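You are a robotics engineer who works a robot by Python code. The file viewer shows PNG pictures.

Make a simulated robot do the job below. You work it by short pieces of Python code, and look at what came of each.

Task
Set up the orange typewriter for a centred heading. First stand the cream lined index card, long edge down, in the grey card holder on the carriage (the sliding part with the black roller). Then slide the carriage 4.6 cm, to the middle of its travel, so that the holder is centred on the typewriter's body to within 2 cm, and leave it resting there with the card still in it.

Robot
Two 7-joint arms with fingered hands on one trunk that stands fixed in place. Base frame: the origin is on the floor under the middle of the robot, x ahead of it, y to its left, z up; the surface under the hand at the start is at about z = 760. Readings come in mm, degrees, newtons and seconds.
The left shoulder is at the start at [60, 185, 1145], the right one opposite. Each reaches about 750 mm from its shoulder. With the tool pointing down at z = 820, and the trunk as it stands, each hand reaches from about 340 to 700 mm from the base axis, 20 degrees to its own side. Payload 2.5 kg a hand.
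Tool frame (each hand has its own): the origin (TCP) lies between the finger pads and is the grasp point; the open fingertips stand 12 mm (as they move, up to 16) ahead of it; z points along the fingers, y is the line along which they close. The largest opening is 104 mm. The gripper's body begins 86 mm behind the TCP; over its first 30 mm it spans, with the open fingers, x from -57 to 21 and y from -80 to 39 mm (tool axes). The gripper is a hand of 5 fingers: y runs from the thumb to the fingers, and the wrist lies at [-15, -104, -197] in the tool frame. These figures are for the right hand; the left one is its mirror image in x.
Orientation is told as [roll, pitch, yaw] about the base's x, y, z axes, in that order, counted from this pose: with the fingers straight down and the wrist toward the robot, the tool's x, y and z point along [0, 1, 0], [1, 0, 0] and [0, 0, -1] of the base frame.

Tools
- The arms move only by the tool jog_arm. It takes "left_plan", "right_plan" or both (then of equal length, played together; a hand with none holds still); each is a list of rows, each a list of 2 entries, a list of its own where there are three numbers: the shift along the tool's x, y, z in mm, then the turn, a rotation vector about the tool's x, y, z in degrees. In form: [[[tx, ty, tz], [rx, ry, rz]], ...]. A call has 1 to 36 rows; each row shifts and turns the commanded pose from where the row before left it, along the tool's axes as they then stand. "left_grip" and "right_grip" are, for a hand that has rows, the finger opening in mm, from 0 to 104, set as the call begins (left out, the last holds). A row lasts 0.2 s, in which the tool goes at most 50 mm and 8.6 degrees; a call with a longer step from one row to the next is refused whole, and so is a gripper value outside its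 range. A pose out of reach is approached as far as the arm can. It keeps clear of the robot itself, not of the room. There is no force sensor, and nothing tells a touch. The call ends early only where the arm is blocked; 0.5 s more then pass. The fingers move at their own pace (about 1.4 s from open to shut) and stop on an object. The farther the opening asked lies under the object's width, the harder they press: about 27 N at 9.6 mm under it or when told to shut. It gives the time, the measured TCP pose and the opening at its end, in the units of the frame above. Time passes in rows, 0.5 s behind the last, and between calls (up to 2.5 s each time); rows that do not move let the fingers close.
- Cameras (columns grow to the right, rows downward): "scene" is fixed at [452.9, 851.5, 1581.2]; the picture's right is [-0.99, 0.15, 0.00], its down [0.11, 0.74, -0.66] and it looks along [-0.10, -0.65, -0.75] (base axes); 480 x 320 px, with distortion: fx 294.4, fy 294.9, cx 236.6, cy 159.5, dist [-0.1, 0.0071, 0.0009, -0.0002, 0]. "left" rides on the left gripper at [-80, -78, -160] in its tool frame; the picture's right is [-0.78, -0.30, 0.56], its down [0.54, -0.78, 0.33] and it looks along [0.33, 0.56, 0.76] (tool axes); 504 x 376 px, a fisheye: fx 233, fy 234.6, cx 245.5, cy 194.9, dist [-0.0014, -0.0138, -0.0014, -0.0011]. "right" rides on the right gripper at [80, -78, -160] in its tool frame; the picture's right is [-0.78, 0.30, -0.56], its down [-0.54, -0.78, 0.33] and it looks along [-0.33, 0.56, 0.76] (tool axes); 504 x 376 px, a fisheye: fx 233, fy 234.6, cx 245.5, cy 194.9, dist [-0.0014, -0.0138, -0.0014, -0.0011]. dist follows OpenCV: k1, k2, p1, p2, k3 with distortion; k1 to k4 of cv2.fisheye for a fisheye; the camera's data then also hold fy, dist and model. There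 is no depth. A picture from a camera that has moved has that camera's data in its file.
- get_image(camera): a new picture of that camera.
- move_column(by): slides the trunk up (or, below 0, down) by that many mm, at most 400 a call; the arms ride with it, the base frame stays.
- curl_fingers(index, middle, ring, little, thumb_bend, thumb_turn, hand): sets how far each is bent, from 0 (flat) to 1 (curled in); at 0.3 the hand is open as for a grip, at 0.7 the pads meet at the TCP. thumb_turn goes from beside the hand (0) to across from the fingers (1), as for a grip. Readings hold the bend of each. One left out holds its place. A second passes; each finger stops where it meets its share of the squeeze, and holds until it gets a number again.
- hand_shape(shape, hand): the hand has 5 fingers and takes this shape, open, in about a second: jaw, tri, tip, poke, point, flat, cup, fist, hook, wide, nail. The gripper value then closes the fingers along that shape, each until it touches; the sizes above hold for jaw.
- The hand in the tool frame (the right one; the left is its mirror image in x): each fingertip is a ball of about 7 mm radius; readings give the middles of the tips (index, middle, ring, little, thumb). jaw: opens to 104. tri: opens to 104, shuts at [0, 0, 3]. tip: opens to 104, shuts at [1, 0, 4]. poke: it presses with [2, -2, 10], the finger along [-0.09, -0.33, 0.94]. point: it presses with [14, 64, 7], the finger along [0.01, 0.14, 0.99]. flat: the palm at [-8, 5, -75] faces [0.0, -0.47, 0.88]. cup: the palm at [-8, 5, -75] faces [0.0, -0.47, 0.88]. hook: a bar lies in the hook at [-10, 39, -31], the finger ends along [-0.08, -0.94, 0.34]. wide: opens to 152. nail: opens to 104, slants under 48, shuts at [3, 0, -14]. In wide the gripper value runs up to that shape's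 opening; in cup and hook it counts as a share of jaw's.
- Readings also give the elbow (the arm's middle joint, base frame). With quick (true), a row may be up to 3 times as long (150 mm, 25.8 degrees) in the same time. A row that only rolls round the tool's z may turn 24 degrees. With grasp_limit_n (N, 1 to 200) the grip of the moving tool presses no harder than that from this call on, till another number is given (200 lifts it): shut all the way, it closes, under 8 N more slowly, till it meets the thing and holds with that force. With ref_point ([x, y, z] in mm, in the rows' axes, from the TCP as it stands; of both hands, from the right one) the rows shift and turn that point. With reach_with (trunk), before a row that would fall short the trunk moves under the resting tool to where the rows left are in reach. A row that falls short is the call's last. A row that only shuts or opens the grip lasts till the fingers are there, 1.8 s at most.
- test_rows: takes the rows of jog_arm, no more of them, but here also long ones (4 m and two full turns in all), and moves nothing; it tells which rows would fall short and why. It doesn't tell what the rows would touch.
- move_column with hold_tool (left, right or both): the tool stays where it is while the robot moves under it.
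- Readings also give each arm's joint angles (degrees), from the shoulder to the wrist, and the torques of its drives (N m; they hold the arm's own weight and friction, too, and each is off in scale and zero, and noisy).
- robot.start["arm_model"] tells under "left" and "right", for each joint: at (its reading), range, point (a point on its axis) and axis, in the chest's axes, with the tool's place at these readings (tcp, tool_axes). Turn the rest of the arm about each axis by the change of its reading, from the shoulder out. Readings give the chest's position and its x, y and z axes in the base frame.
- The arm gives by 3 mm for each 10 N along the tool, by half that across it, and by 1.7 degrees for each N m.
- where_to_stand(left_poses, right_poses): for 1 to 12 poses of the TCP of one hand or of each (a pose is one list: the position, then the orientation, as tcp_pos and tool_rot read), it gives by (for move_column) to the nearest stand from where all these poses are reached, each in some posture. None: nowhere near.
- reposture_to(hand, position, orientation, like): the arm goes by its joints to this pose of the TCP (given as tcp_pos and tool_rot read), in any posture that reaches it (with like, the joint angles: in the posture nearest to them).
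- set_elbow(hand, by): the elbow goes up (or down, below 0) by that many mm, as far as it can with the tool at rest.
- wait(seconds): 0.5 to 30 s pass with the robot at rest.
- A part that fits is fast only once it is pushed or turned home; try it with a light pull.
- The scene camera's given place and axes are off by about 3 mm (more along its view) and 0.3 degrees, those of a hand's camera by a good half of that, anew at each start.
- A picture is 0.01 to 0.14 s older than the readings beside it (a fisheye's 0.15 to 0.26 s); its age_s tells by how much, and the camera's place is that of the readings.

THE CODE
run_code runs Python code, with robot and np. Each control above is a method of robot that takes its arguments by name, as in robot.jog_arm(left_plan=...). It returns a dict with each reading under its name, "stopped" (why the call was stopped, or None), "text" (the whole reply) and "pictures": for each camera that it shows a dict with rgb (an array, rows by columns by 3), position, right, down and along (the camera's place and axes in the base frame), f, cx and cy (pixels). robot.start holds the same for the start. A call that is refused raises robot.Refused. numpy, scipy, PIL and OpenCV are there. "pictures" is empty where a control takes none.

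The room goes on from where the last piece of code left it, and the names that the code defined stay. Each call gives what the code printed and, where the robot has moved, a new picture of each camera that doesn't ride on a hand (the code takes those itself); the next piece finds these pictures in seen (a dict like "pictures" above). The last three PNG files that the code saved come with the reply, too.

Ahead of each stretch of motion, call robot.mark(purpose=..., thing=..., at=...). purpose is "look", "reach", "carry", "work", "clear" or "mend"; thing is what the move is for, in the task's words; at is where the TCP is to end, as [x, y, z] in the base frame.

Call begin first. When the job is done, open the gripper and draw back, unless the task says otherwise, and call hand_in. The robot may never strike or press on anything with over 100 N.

Request:
begin()

```text
The code runs in /workdir/runs/start0.
t: 0.0
left_tcp_pos: [290.1, 409.2, 1147.6]
left_tool_rot: [0.0, 0.1, -0.1]
left_width: 103.3
left_shape: jaw
left_bend: [0.3, 0.3, 0.3, 0.3, 0.3, 0.97]
left_fingertips: [[-6.2, 57.6, 3.3], [11.5, 59.6, 4.8], [28.2, 60.0, 0.3], [43.3, 56.9, -19.0], [-0.1, -59.1, 2.3]]
left_joint angles: [65.4, 115.6, -28.7, 109.9, 111.8, -84.5, 6.4]
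left_joint torques: [1.32, 3.59, 4.2, -1.69, -0.07, 0.76, -0.02]
left_elbow: [-30.2, 431.6, 1207.4]
right_tcp_pos: [382.0, 10.5, 1154.5]
right_tool_rot: [0.0, 0.1, -0.1]
right_width: 103.7
right_shape: jaw
right_bend: [0.3, 0.3, 0.3, 0.3, 0.3, 0.97]
right_fingertips: [[6.1, 58.2, 2.3], [-11.0, 58.7, 3.8], [-28.0, 59.0, 0.1], [-42.3, 57.3, -18.3], [-0.1, -59.0, 1.8]]
right_joint angles: [123.1, 19.1, -77.8, 106.0, -90.6, 101.4, -93.5]
right_joint torques: [7.96, 1.21, 3.22, -2.32, -0.73, -0.01, 0.01]
right_elbow: [274.3, -256.7, 1290.5]
trunk travel left (down, up): [-700.0, 150.0]
chest position: [2.8, 3.5, 1144.0]
chest axes: [[1.0, 0.0, -0.0022], [0.0, 1.0, -0.0019], [0.0022, 0.0019, 1.0]]
at 0 s; pictures: scene
```

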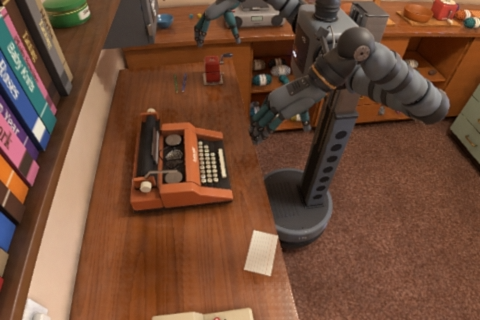

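```python
import cv2, json
from PIL import Image
print(robot.start.keys())
print(robot.start['arm_model'])
P={}
for c in ['scene','left','right']:
    r=robot.get_image(camera=c)
    print(r.keys())
    p=r['pictures'][c]
    P[c]=p
    print({k:v for k,v in p.items() if k!='rgb'})
    im=Image.fromarray(p['rgb'])
    im.resize((im.width*3,im.height*3),Image.LANCZOS).save(f'{c}0.png')
```

```text
dict_keys(['stopped', 'text', 't', 'left_tcp_pos', 'left_tool_rot', 'left_width', 'left_shape', 'left_bend', 'left_fingertips', 'left_joint angles', 'left_joint torques', 'left_elbow', 'right_tcp_pos', 'right_tool_rot', 'right_width', 'right_shape', 'right_bend', 'right_fingertips', 'right_joint angles', 'right_joint torques', 'right_elbow', 'trunk travel left (down, up)', 'chest position', 'chest axes', 'pictures', 'arm_model'])
{'left': {'at': [65.37, 115.63, -28.66, 109.87, 111.8, -84.49, 6.4], 'range': [[-66.0, 170.0], [-23.0, 147.0], [-147.0, 147.0], [2.0, 144.0], [-164.0, 164.0], [-115.0, 115.0], [-172.0, 172.0]], 'point': [[57.5, 122.6, 0.3], [57.5, 182.8, 0.4], [25.6, 255.8, 15.1], [-33.7, 430.2, 61.7], [33.1, 439.4, 111.9], [179.8, 419.9, 202.2], [213.0, 420.1, 158.4]], 'axis': [[0.0, -1.0, -0.0019], [0.4147, -0.0018, 0.9099], [0.3937, -0.9012, -0.1812], [0.521, 0.3811, -0.7637], [-0.8461, 0.1124, -0.5211], [-0.0888, -0.9936, -0.0702], [-0.6045, -0.0023, 0.7966]], 'slides': [False, False, False, False, False, False, False], 'tcp': [284.9, 405.5, 5.3], 'tool_axes': [[0.0, 1.0, 0.0029], [1.0, 0.0, 0.0033], [0.0033, 0.0029, -1.0]]}, 'right': {'at': [123.08, 19.06, -77.83, 105.98, -90.64, 101.38, -93.53], 'range': [[-66.0, 170.0], [-23.0, 147.0], [-147.0, 147.0], [2.0, 144.0], [-164.0, 164.0], [-115.0, 115.0], [-172.0, 172.0]], 'point': [[57.5, -127.0, -0.2], [57.5, -187.2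, -0.3], [121.5, -213.7, 41.6], [274.0, -257.2, 146.4], [284.2, -178.6, 174.3], [271.7, -9.1, 208.5], [304.9, -8.9, 164.7]], 'axis': [[0.0, -1.0, -0.0019], [0.5476, 0.0016, -0.8367], [0.7908, -0.3276, 0.517], [-0.5929, -0.2007, 0.7798], [-0.0719, 0.9778, 0.1969], [-0.7953, 0.0629, -0.6029], [0.6043, 0.0031, -0.7968]], 'slides': [False, False, False, False, False, False, False], 'tcp': [376.8, 6.7, 11.6], 'tool_axes': [[-0.0008, 1.0, 0.0033], [1.0, 0.0008, 0.0031], [0.0031, 0.0033, -1.0]]}}
dict_keys(['stopped', 'text', 'taken', 'pictures'])
{'position': array([ 452.9,  851.5, 1581.2]), 'right': array([-0.9888,  0.149 ,  0.    ]), 'down': array([ 0.1118,  0.7425, -0.6604]), 'along': array([-0.0984, -0.653 , -0.7509]), 'f': 294.4, 'cx': 236.6, 'cy': 159.5, 'fy': 294.9, 'dist': array([-0.1   ,  0.0071,  0.0009, -0.0002,  0.    ]), 'model': 'radial', 'age_s': 0.105}
dict_keys(['stopped', 'text', 'taken', 'pictures'])
{'position': array([ 212.2,  328.8, 1307.6]), 'right': array([-0.2982, -0.7769, -0.5546]), 'down': array([-0.7778,  0.5346, -0.3306]), 'along': array([ 0.5533,  0.3327, -0.7636]), 'f': 233.0, 'cx': 245.5, 'cy': 194.9, 'fy': 234.6, 'dist': array([-0.0014, -0.0138, -0.0014, -0.0011]), 'model': 'fisheye', 'age_s': 0.2}
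dict_keys(['stopped', 'text', 'taken', 'pictures'])
{'position': array([ 304.4,   91.1, 1315. ]), 'right': array([ 0.2981, -0.7755,  0.5566]), 'down': array([-0.7769, -0.5359, -0.3305]), 'along': array([ 0.5546, -0.3339, -0.7622]), 'f': 233.0, 'cx': 245.5, 'cy': 194.9, 'fy': 234.6, 'dist': array([-0.0014, -0.0138, -0.0014, -0.0011]), 'model': 'fisheye', 'age_s': 0.238}
at 0 s; pictures: scene0.png, left0.png, right0.png
```

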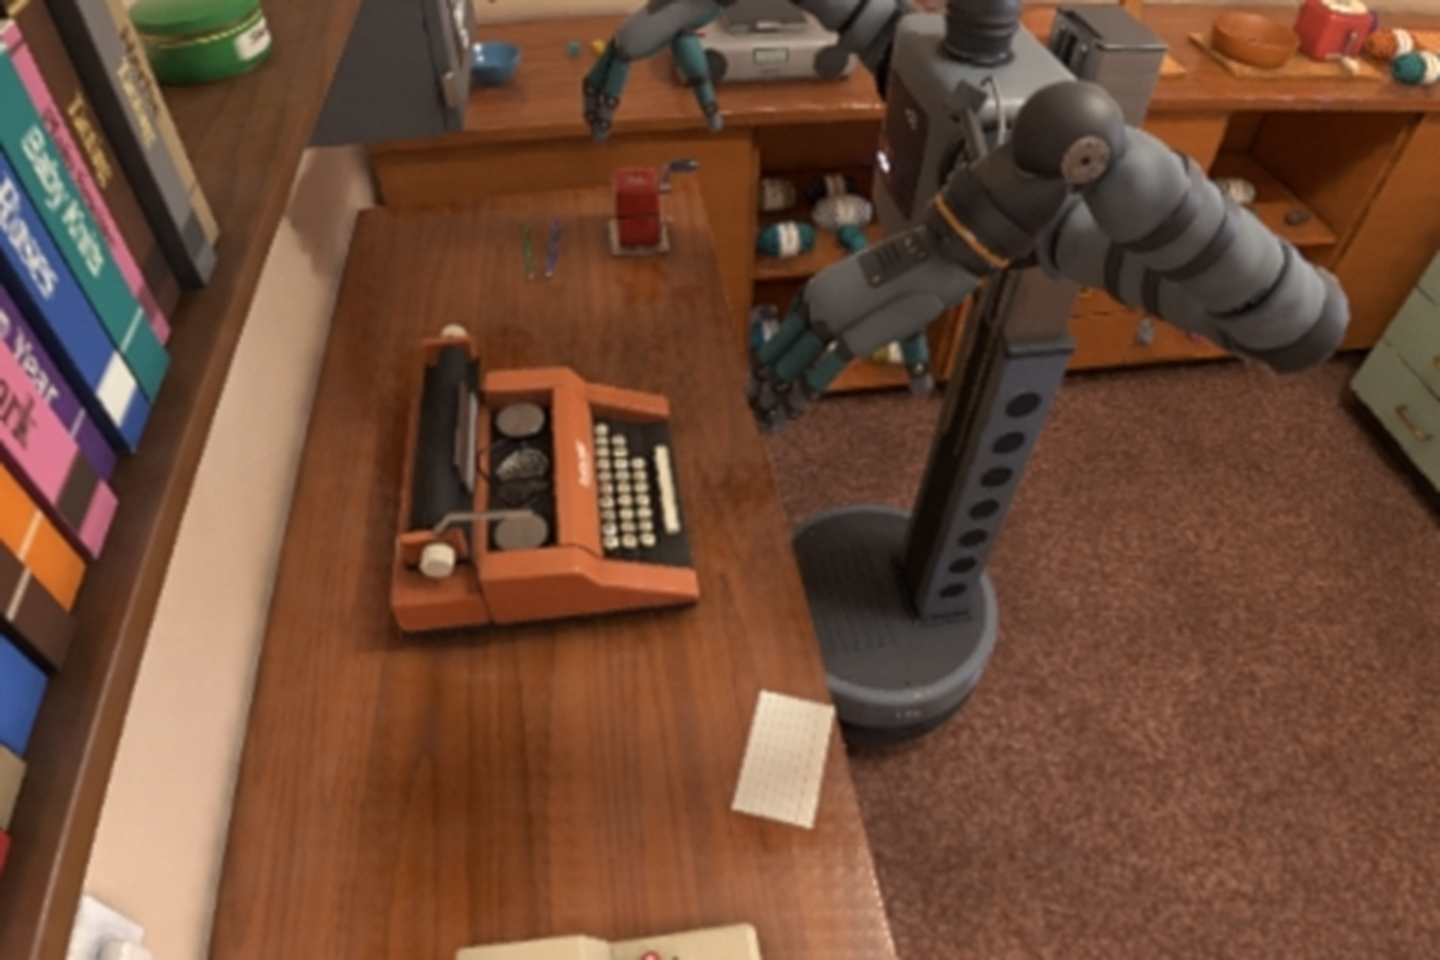

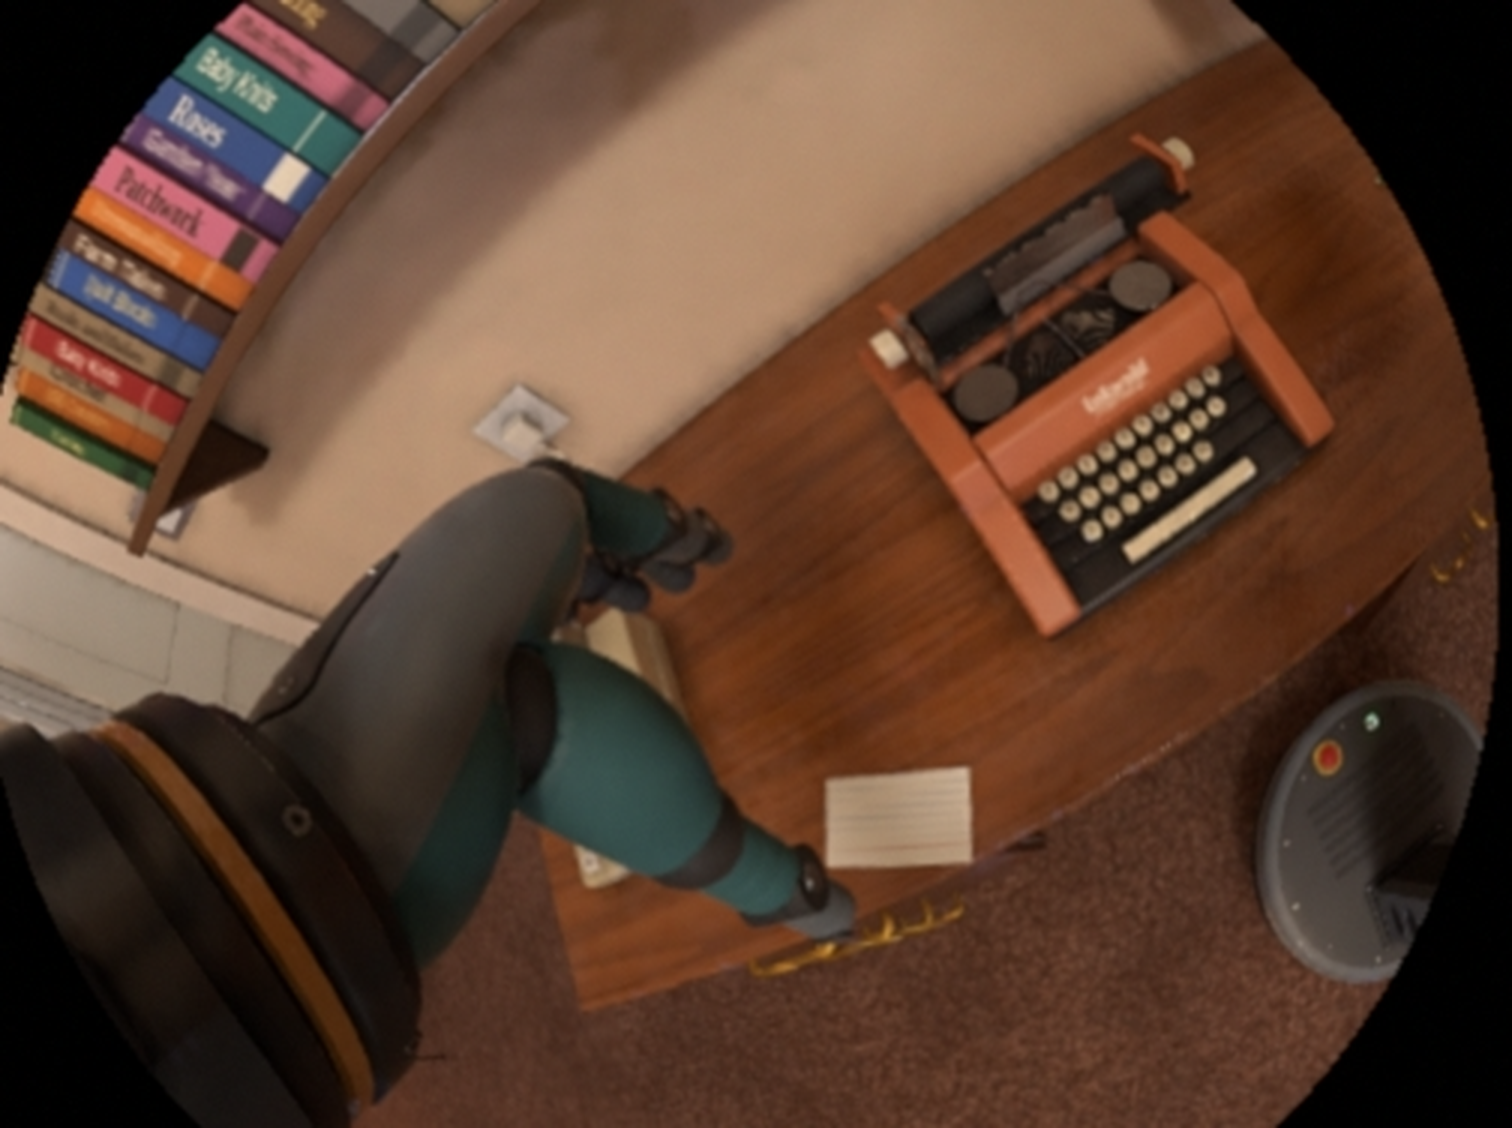

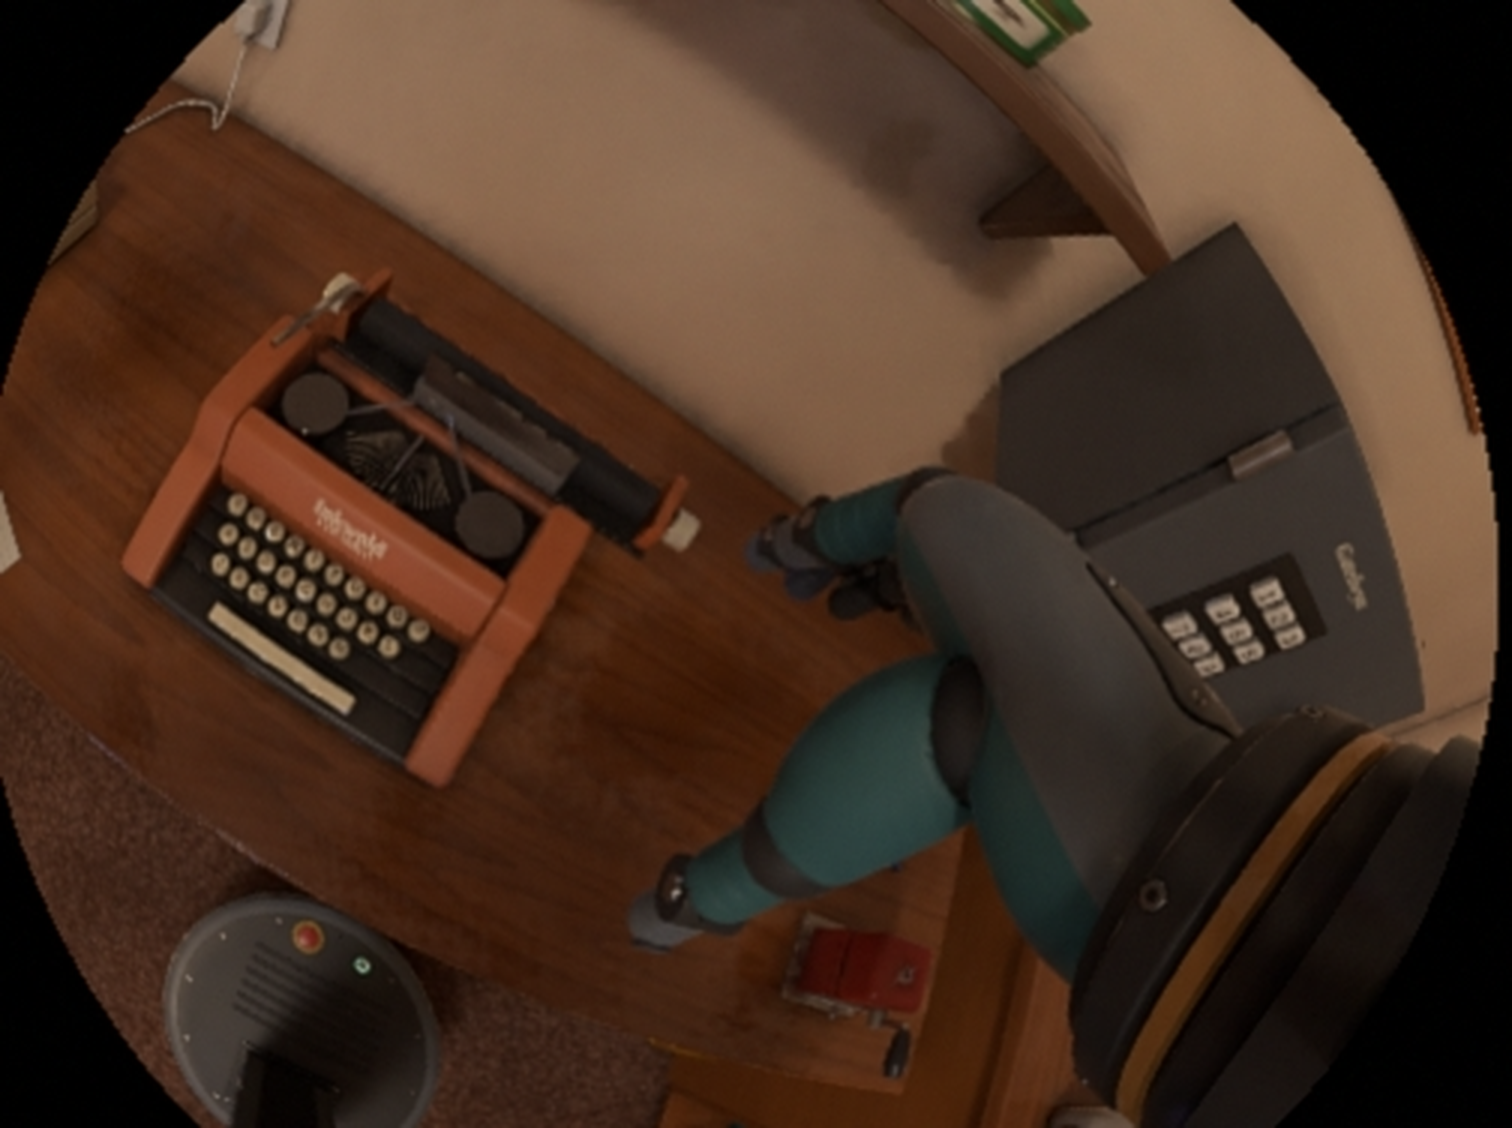

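```python
from scipy.spatial.transform import Rotation as Rot
def ray(p,u,v):
    K=np.array([[p['f'],0,p['cx']],[0,p['fy'],p['cy']],[0,0,1]],float)
    pts=np.array([[[u,v]]],float)
    if p['model']=='fisheye':
        xd=(u-p['cx'])/p['f']; yd=(v-p['cy'])/p['fy']; td=np.hypot(xd,yd); k=p['dist']; t=td
        for _ in range(30):
            t=td/(1+k[0]*t**2+k[1]*t**4+k[2]*t**6+k[3]*t**8)
        d=np.array([np.sin(t)*xd/max(td,1e-9),np.sin(t)*yd/max(td,1e-9),np.cos(t)])
    else:
        n=cv2.undistortPointsIter(pts,K,np.array(p['dist']),None,None,(3,50,1e-9))[0,0]
        d=np.array([n[0],n[1],1])
    w=d[0]*np.array(p['right'])+d[1]*np.array(p['down'])+d[2]*np.array(p['along'])
    return np.array(p['position'],float),w/np.linalg.norm(w)
def proj(p,X):
    X=np.atleast_2d(np.array(X,float))-p['position']
    c=np.stack([X@p['right'],X@p['down'],X@p['along']],1)
    k=p['dist']
    if p['model']=='fisheye':
        r=np.hypot(c[:,0],c[:,1]); t=np.arctan2(r,c[:,2]); td=t*(1+k[0]*t**2+k[1]*t**4+k[2]*t**6+k[3]*t**8)
        x=c[:,0]/np.maximum(r,1e-9)*td; y=c[:,1]/np.maximum(r,1e-9)*td
    else:
        a=c[:,0]/c[:,2]; b=c[:,1]/c[:,2]; r2=a*a+b*b; g=1+k[0]*r2+k[1]*r2**2+k[4]*r2**3
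        x=a*g+2*k[2]*a*b+k[3]*(r2+2*a*a); y=b*g+k[2]*(r2+2*b*b)+2*k[3]*a*b
    return np.stack([p['f']*x+p['cx'],p['fy']*y+p['cy']],1)
def onz(p,u,v,z):
    o,d=ray(p,u,v); return o+d*(z-o[2])/d[2]
def tri(obs):
    A=np.zeros((3,3)); b=np.zeros(3)
    R=[ray(p,u,v) for p,u,v in obs]
    for o,d in R:
        M=np.eye(3)-np.outer(d,d); A+=M; b+=M@o
    X=np.linalg.solve(A,b)
    return X,[round(float(np.linalg.norm(np.cross(X-o,d))),1) for o,d in R]
def crop(p,u0,v0,u1,v1,s,name,gain=1.0,grid=10,pts=None,gamma=1.0):
    im=p['rgb'] if isinstance(p,dict) else p
    a=cv2.resize(im[v0:v1,u0:u1],None,fx=s,fy=s,interpolation=cv2.INTER_CUBIC)
    a=(255*np.clip(a/255.*gain,0,1)**gamma).astype(np.uint8).copy()
    if grid:
        for u in range((u0//grid+1)*grid,u1,grid):
            x=int((u-u0+.5)*s); cv2.line(a,(x,0),(x,8),(255,255,0),1); cv2.putText(a,str(u),(x-12,20),0,.4,(255,255,0),1)
        for v in range((v0//grid+1)*grid,v1,grid):
            y=int((v-v0+.5)*s); cv2.line(a,(0,y),(8,y),(255,255,0),1); cv2.putText(a,str(v),(10,y+4),0,.4,(255,255,0),1)
    if pts is not None:
        for q in pts:
            cv2.circle(a,(int((q[0]-u0+.5)*s),int((q[1]-v0+.5)*s)),3,(0,255,0),1)
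    Image.fromarray(a).save(name)
def avgpic(c,n=6):
    ps=[robot.get_image(camera=c)['pictures'][c] for _ in range(n)]
    p=dict(ps[-1]); p['rgb']=np.mean([q['rgb'].astype(float) for q in ps],0).round().astype(np.uint8); return p
P0={c:avgpic(c) for c in ['scene','left','right']}
crop(P0['scene'],120,100,240,220,10,'a.png',1.3,gamma=.8)
crop(P0['left'],280,30,420,150,10,'b.png',1.5,gamma=.8)
crop(P0['right'],85,80,245,200,9,'c.png',1.8,gamma=.8)
```

```text
at 0 s; pictures: a.png, b.png, c.png
```

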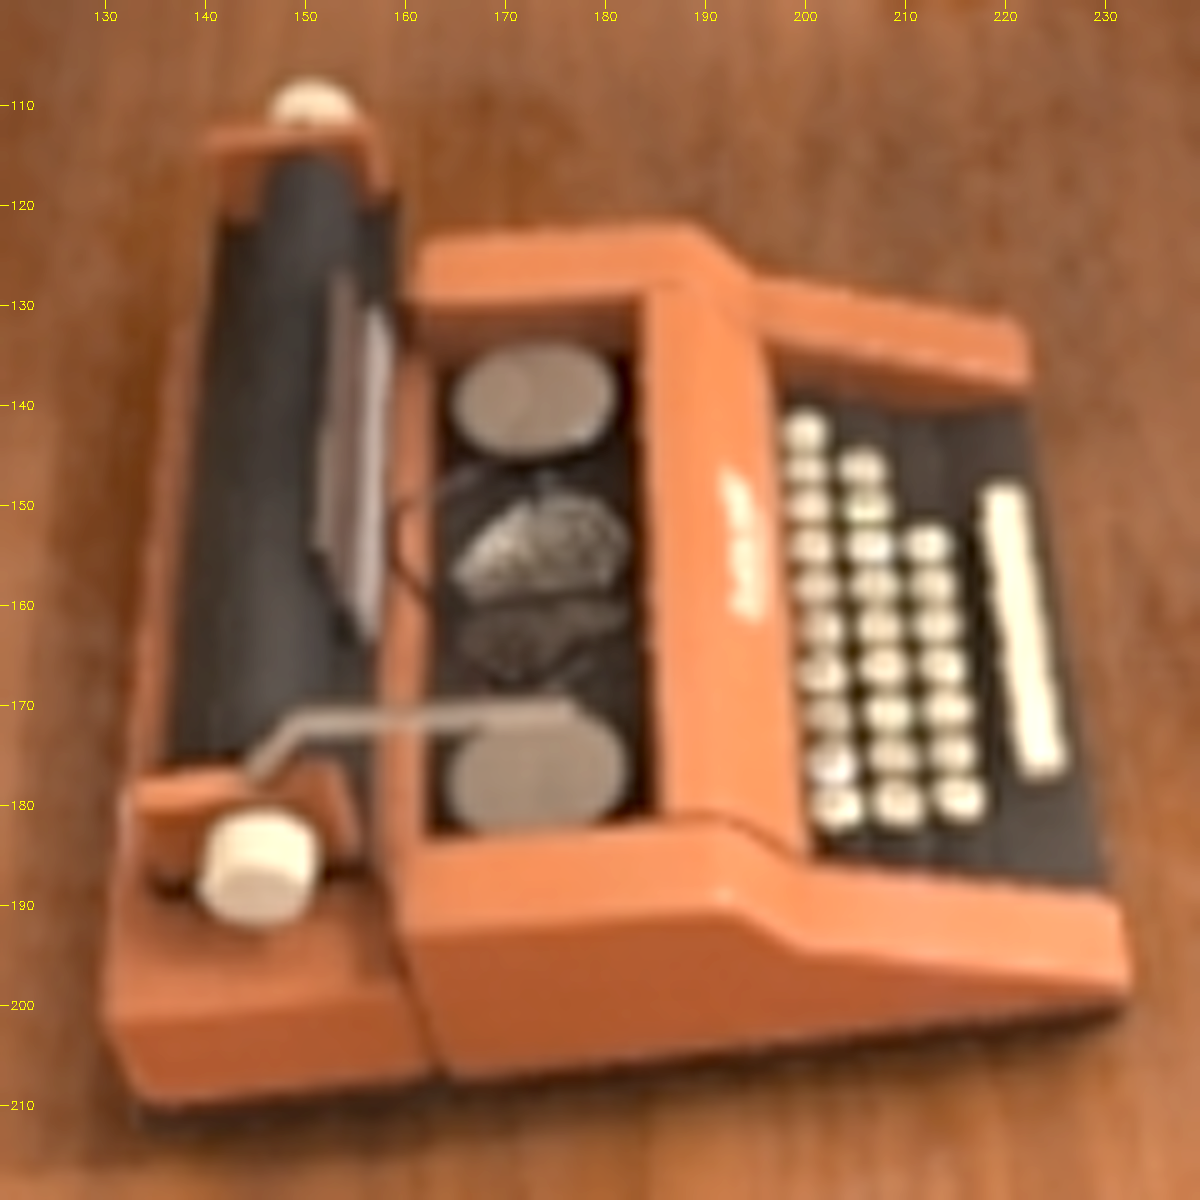

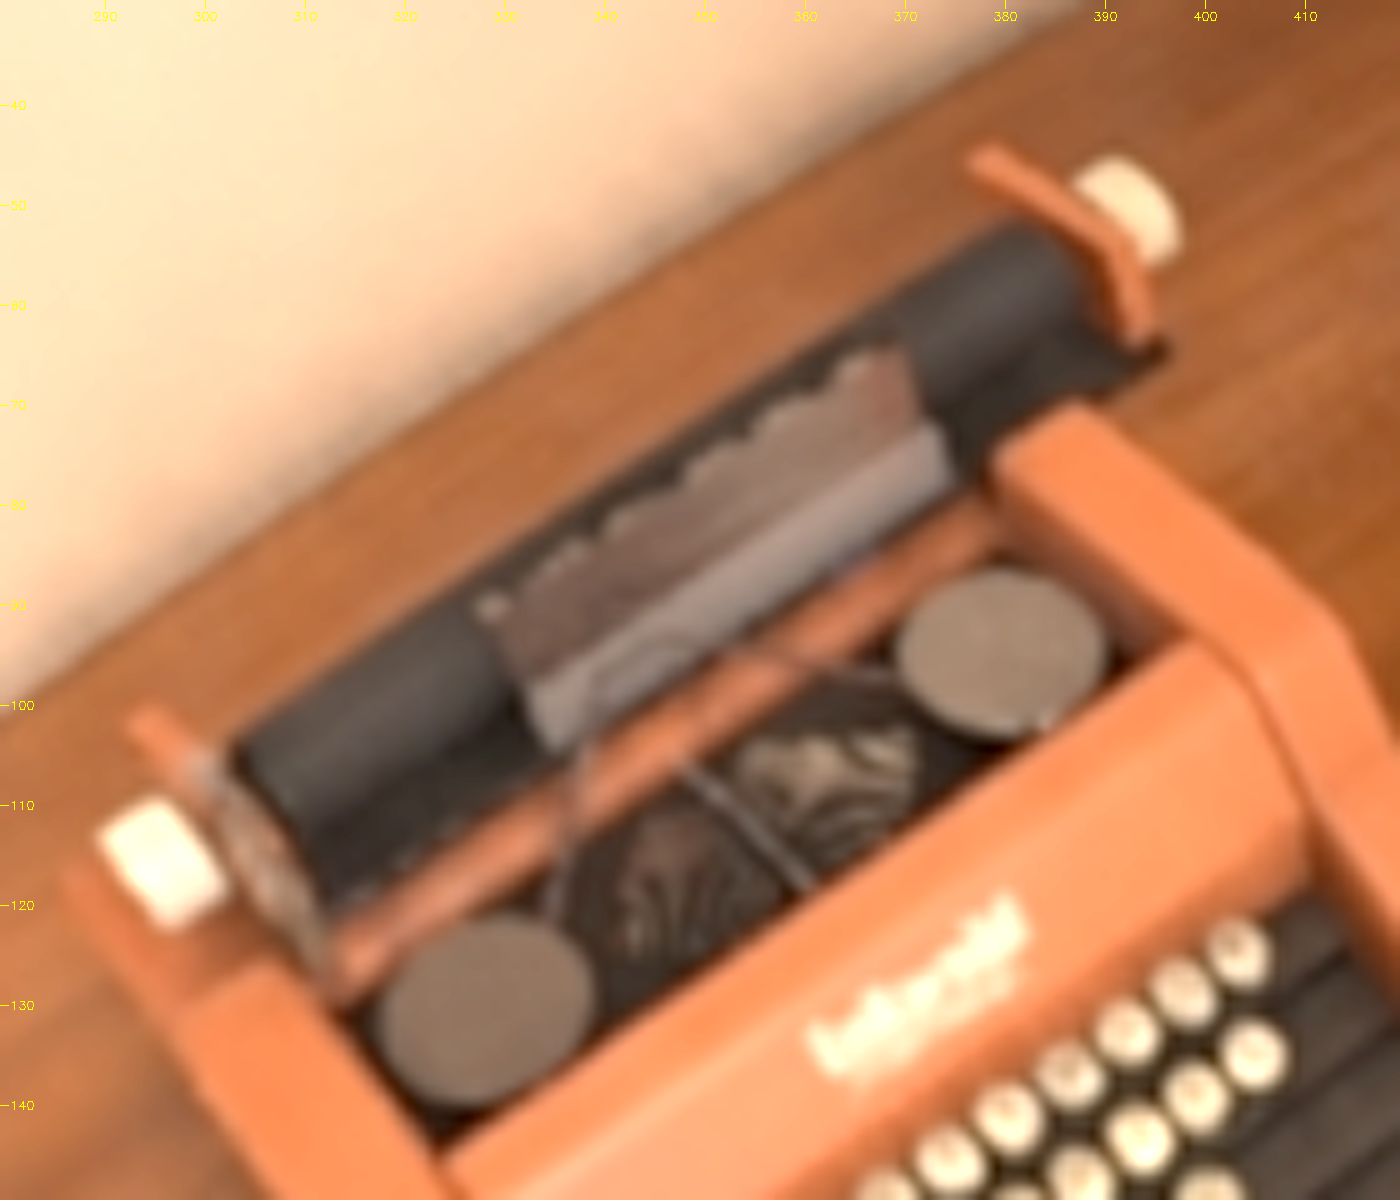

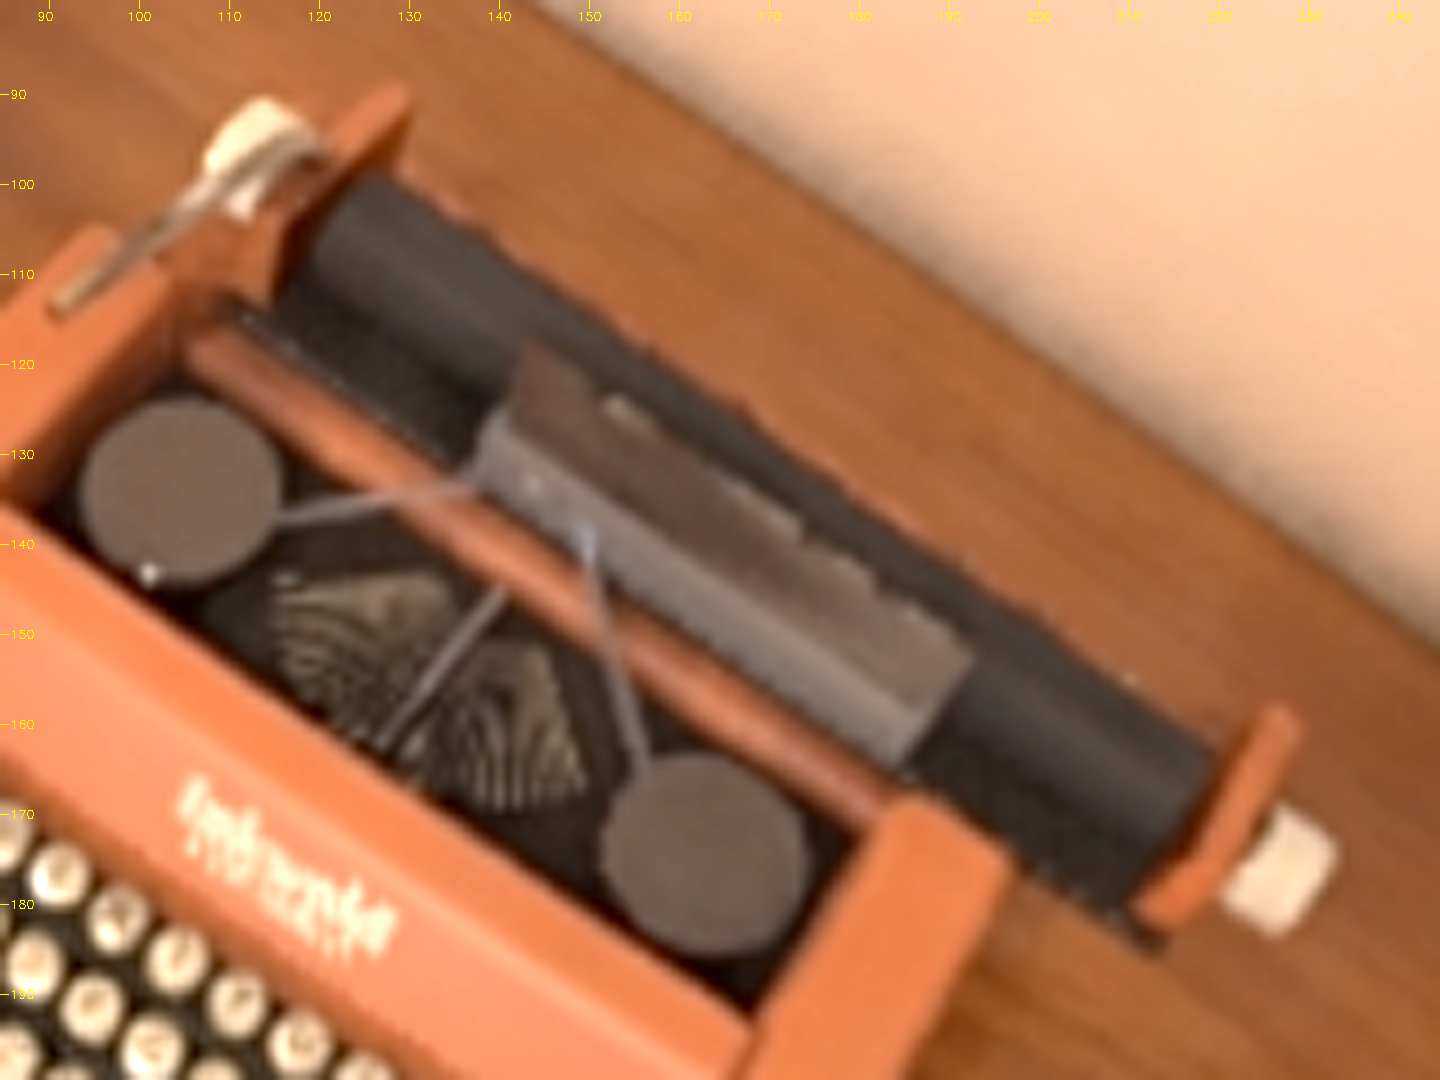

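```python
S,L,R=P0['scene'],P0['left'],P0['right']
pts={
'spoolL':[(S,173.3,177.3),(L,328.3,130.3),(R,104.6,134.3)],
'spoolR':[(S,173,139.5),(L,379.7,94.8),(R,163,174.5)],
'backTL':[(S,151.6,154),(L,327.7,89.5),(R,143.3,117)],
'backTR':[(S,154,127),(L,369.5,63.5),(R,193,152.5)],
'frontBL':[(S,156.8,164),(L,334.5,104.8),(R,137,132)],
'frontBR':[(L,375,78),(R,184,165)],
'frontTR':[(L,373,71.5),(R,187.5,160)],
'frontTL':[(L,332.5,98),(R,140.3,125)],
'knobL':[(S,145.3,186),(L,295.8,115.7),(R,113,96.5)],
'knobR':[(S,151,111.5),(L,392,51),(R,226.7,176)],
'levertip':[(S,177,170.3),(L,312,128),(R,90.5,114.3)],
'plateR_backtop':[(S,140,113),(L,377.5,44.5),(R,227.5,158.5)],
'plateL_backtop':[(S,133,178.5),(L,293.5,101),(R,128.7,89.5)],
'bodyR_topback_out':[(S,162,123.5),(L,387.5,69.5),(R,197,175.5)],
'bodyR_topback_in':[(S,160.5,130),(L,379,75),(R,185,167)],
'bodyL_topback_out':[(S,160,193),(L,298,131),(R,95,104)],
'bodyL_topback_in':[(S,160.5,184),(L,306,126),(R,104,110.5)],
}
T={}
for k,o in pts.items():
    X,e=tri(o); T[k]=X; print(k,X.round(1),e)
crop(S,230,215,300,290,14,'a.png',1.1,gamma=1)
crop(L,260,240,350,310,14,'b.png',1.4,gamma=.8)
crop(R,0,130,90,290,8,'c.png',1.8,gamma=.8)
```

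```text
spoolL [563.3 261.6 847.7] [3.9, 3.2, 3.2]
spoolR [563.1  93.5 849. ] [4.4, 4.0, 2.9]
backTL [622.7 203.2 903. ] [3.5, 3.0, 3.1]
backTR [624.4  64.7 895.2] [0.7, 1.9, 1.5]
frontBL [615.7 203.7 852.2] [5.0, 4.9, 3.9]
frontBR [618.4  63.1 843.6] [2.0, 2.0]
frontTR [619.5  63.9 867.6] [2.0, 2.0]
frontTL [623.2 203.5 867.5] [0.7, 0.7]
knobL [642.  305.8 875.3] [4.9, 3.5, 2.4]
knobR [639.9 -36.2 878.5] [5.9, 4.5, 3.0]
levertip [542.3 293.8 916.1] [4.3, 5.2, 3.0]
plateR_backtop [675.5 -15.4 892.8] [6.4, 4.0, 4.0]
plateL_backtop [675.8 285.6 890.1] [6.1, 4.6, 3.5]
bodyR_topback_out [599.2  26.4 869.8] [4.6, 3.4, 3.4]
bodyR_topback_in [602.5  58.6 867.5] [6.0, 2.3, 4.3]
bodyL_topback_out [601.  327.7 866.3] [2.2, 0.2, 2.0]
bodyL_topback_in [599.4 299.2 867.9] [4.3, 5.0, 2.6]
at 0 s; pictures: a.png, b.png, c.png
```

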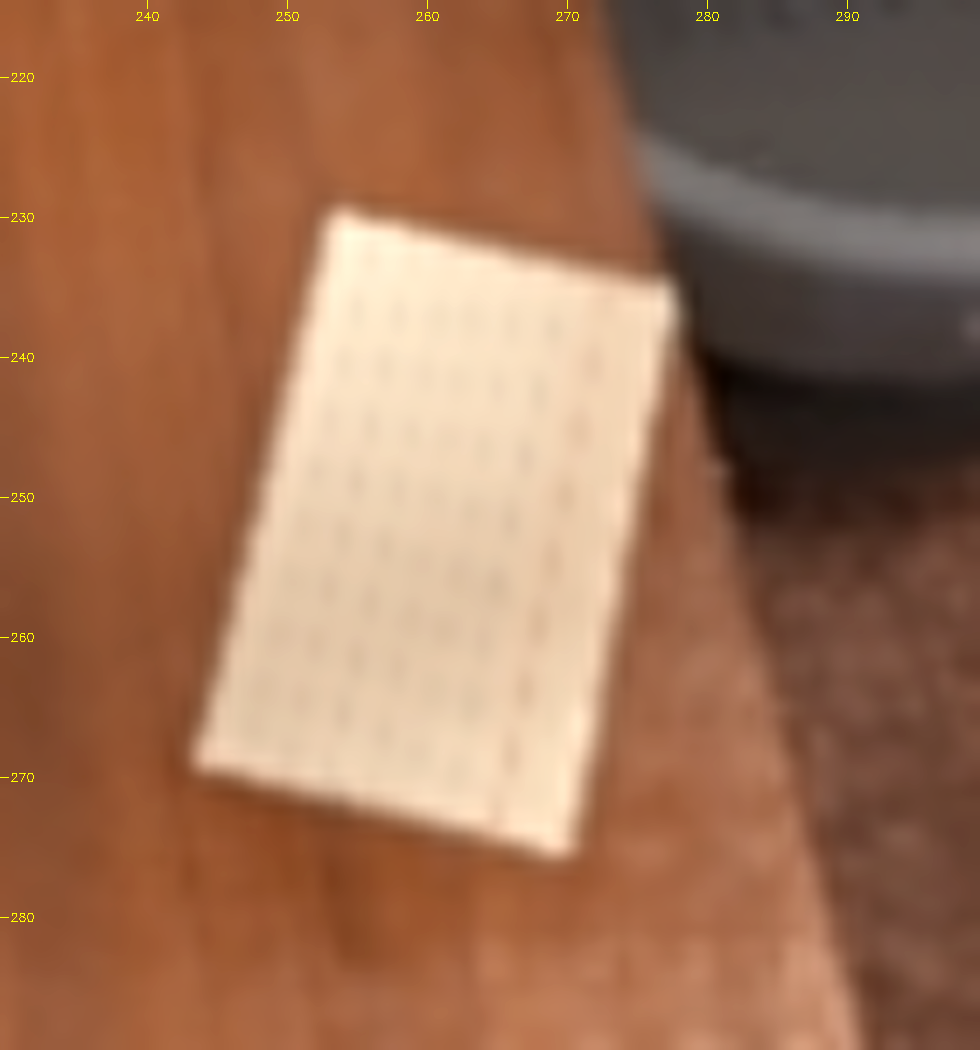

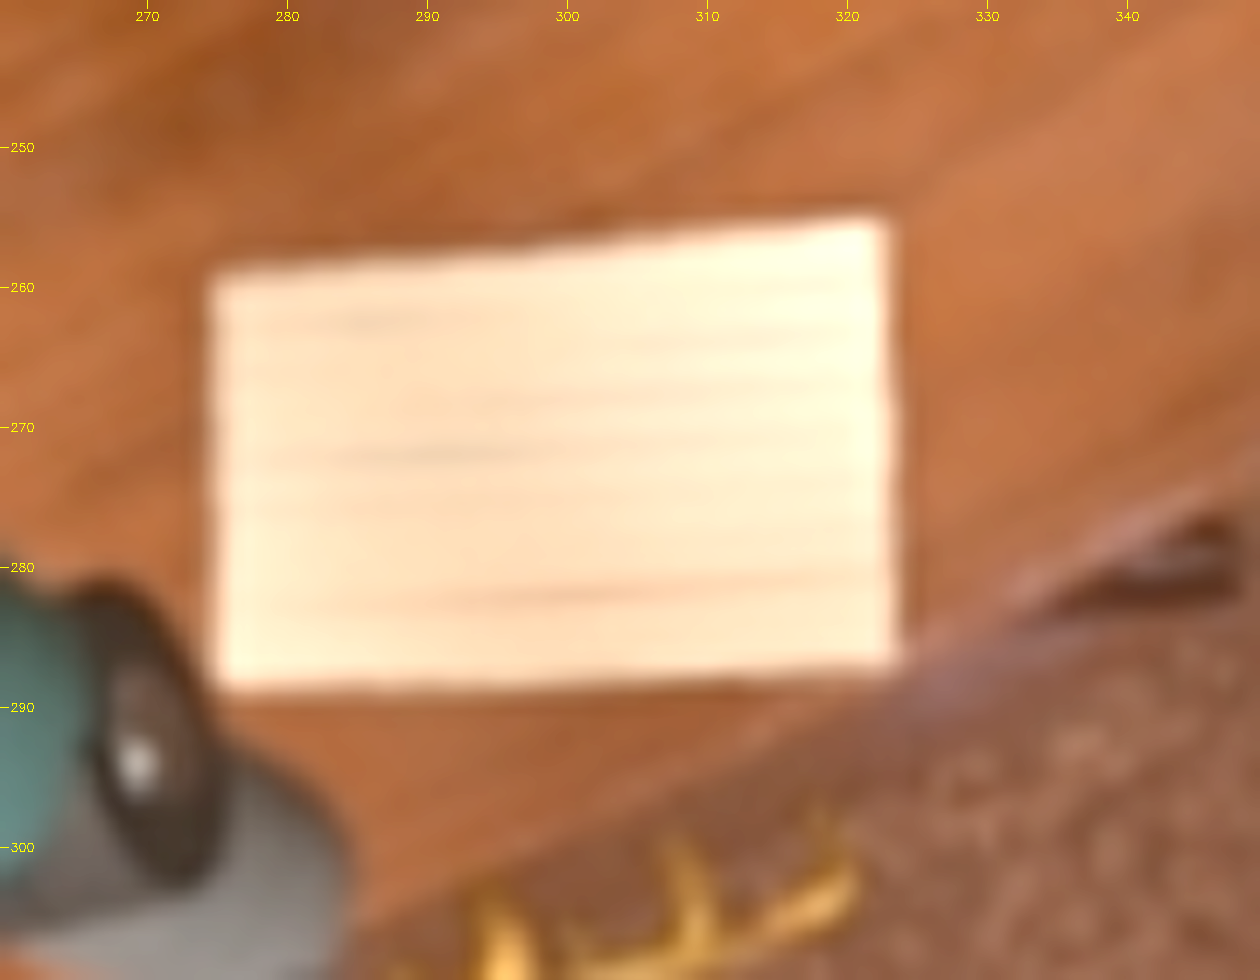

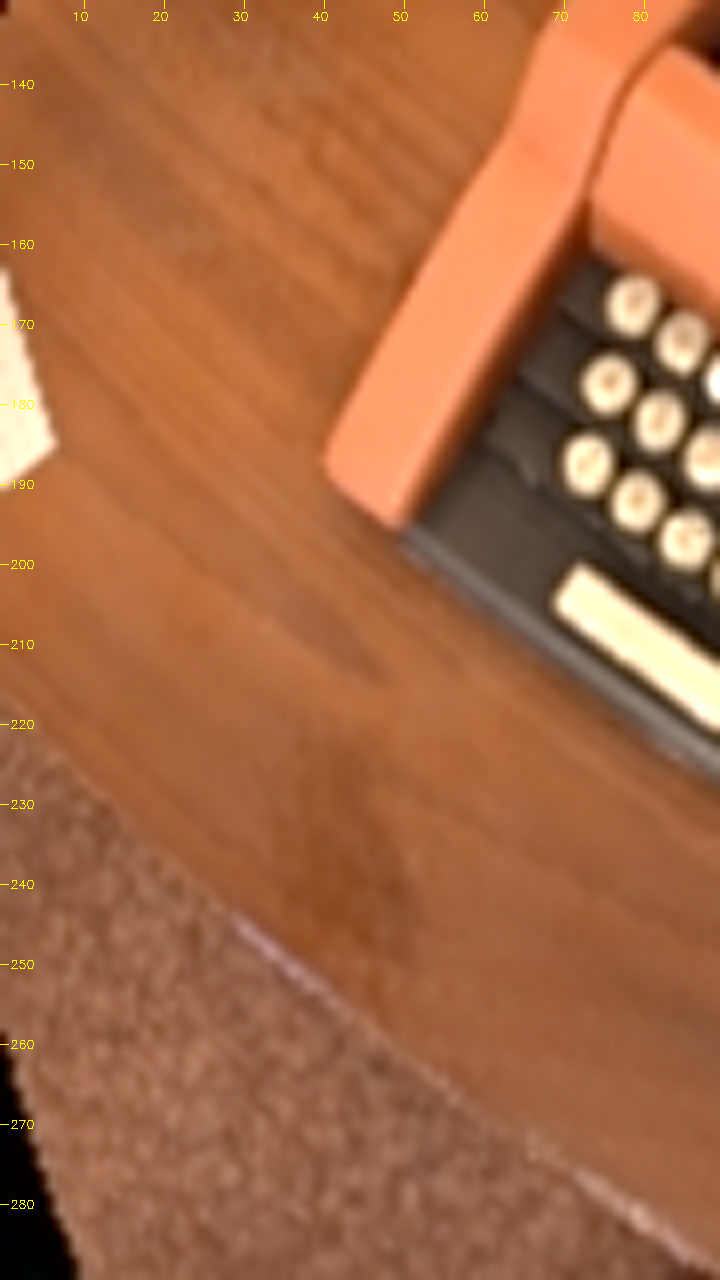

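```python
cardpts={
'cFR':[(S,252.9,229.0),(L,323.0,254.7),(R,7.0,185)],
'cNR':[(S,278.2,234.8),(L,323.7,286.9)],
'cNL':[(S,270.3,276.0),(L,275.0,289.0)],
'cFL':[(S,243.0,269.3),(L,274.5,258.8)]}
for k,o in cardpts.items():
    X,e=tri(o); T[k]=X; print(k,X.round(1),e,[onz(p,u,v,760).round(1) for p,u,v in o])
for z in [760]:
    print('edge S',[onz(S,u,v,z).round(1) for u,v in [(272.5,215),(277,232),(281.5,250),(286.5,270),(291.3,289),(233,62)]])
    print('edge L',[onz(L,u,v,z).round(1) for u,v in [(286,305),(310,294),(335,281),(347,274),(195,336)]])
    print('edge R',[onz(R,u,v,z).round(1) for u,v in [(0,217),(29,244.5),(56,266),(85,285)]])
crop(S,225,160,330,320,8,'a.png',1.3,gamma=.8)
crop(L,170,230,370,376,7,'b.png',1.5,gamma=.8)
crop(S,180,120,240,205,14,'c.png',1.0,gamma=1,grid=5)
```

```text
cFR [336.1 431.2 764.1] [3.0, 2.9, 1.7] [array([338. , 427.2, 760. ]), array([335.8, 434.6, 760. ]), array([335.2, 432.3, 760. ])]
cNR [265.6 462.6 767.4] [1.4, 1.4] [array([265.2, 458.5, 760. ]), array([265., 465., 760.])]
cNL [315.  581.  763.9] [2.5, 2.5] [array([316.6, 578.7, 760. ]), array([313.4, 583.9, 760. ])]
cFL [387.3 551.4 766.3] [2.3, 2.3] [array([388.8, 548. , 760. ]), array([387.3, 555. , 760. ])]
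edge S [array([266.8, 387.9, 760. ]), array([266.6, 448.7, 760. ]), array([267.1, 508.2, 760. ]), array([267.5, 569.3, 760. ]), array([267.7, 623.2, 760. ]), array([ 261.4, -548.4,  760. ])]
edge L [array([263.4, 571. , 760. ]), array([264. , 502.7, 760. ]), array([265.3, 434.7, 760. ]), array([266.6, 402.5, 760. ]), array([265., 908., 760.])]
edge R [array([263.1, 399.8, 760. ]), array([264.9, 289.3, 760. ]), array([265.4, 205.4, 760. ]), array([267.1, 126.2, 760. ])]
at 0 s; pictures: a.png, b.png, c.png
```

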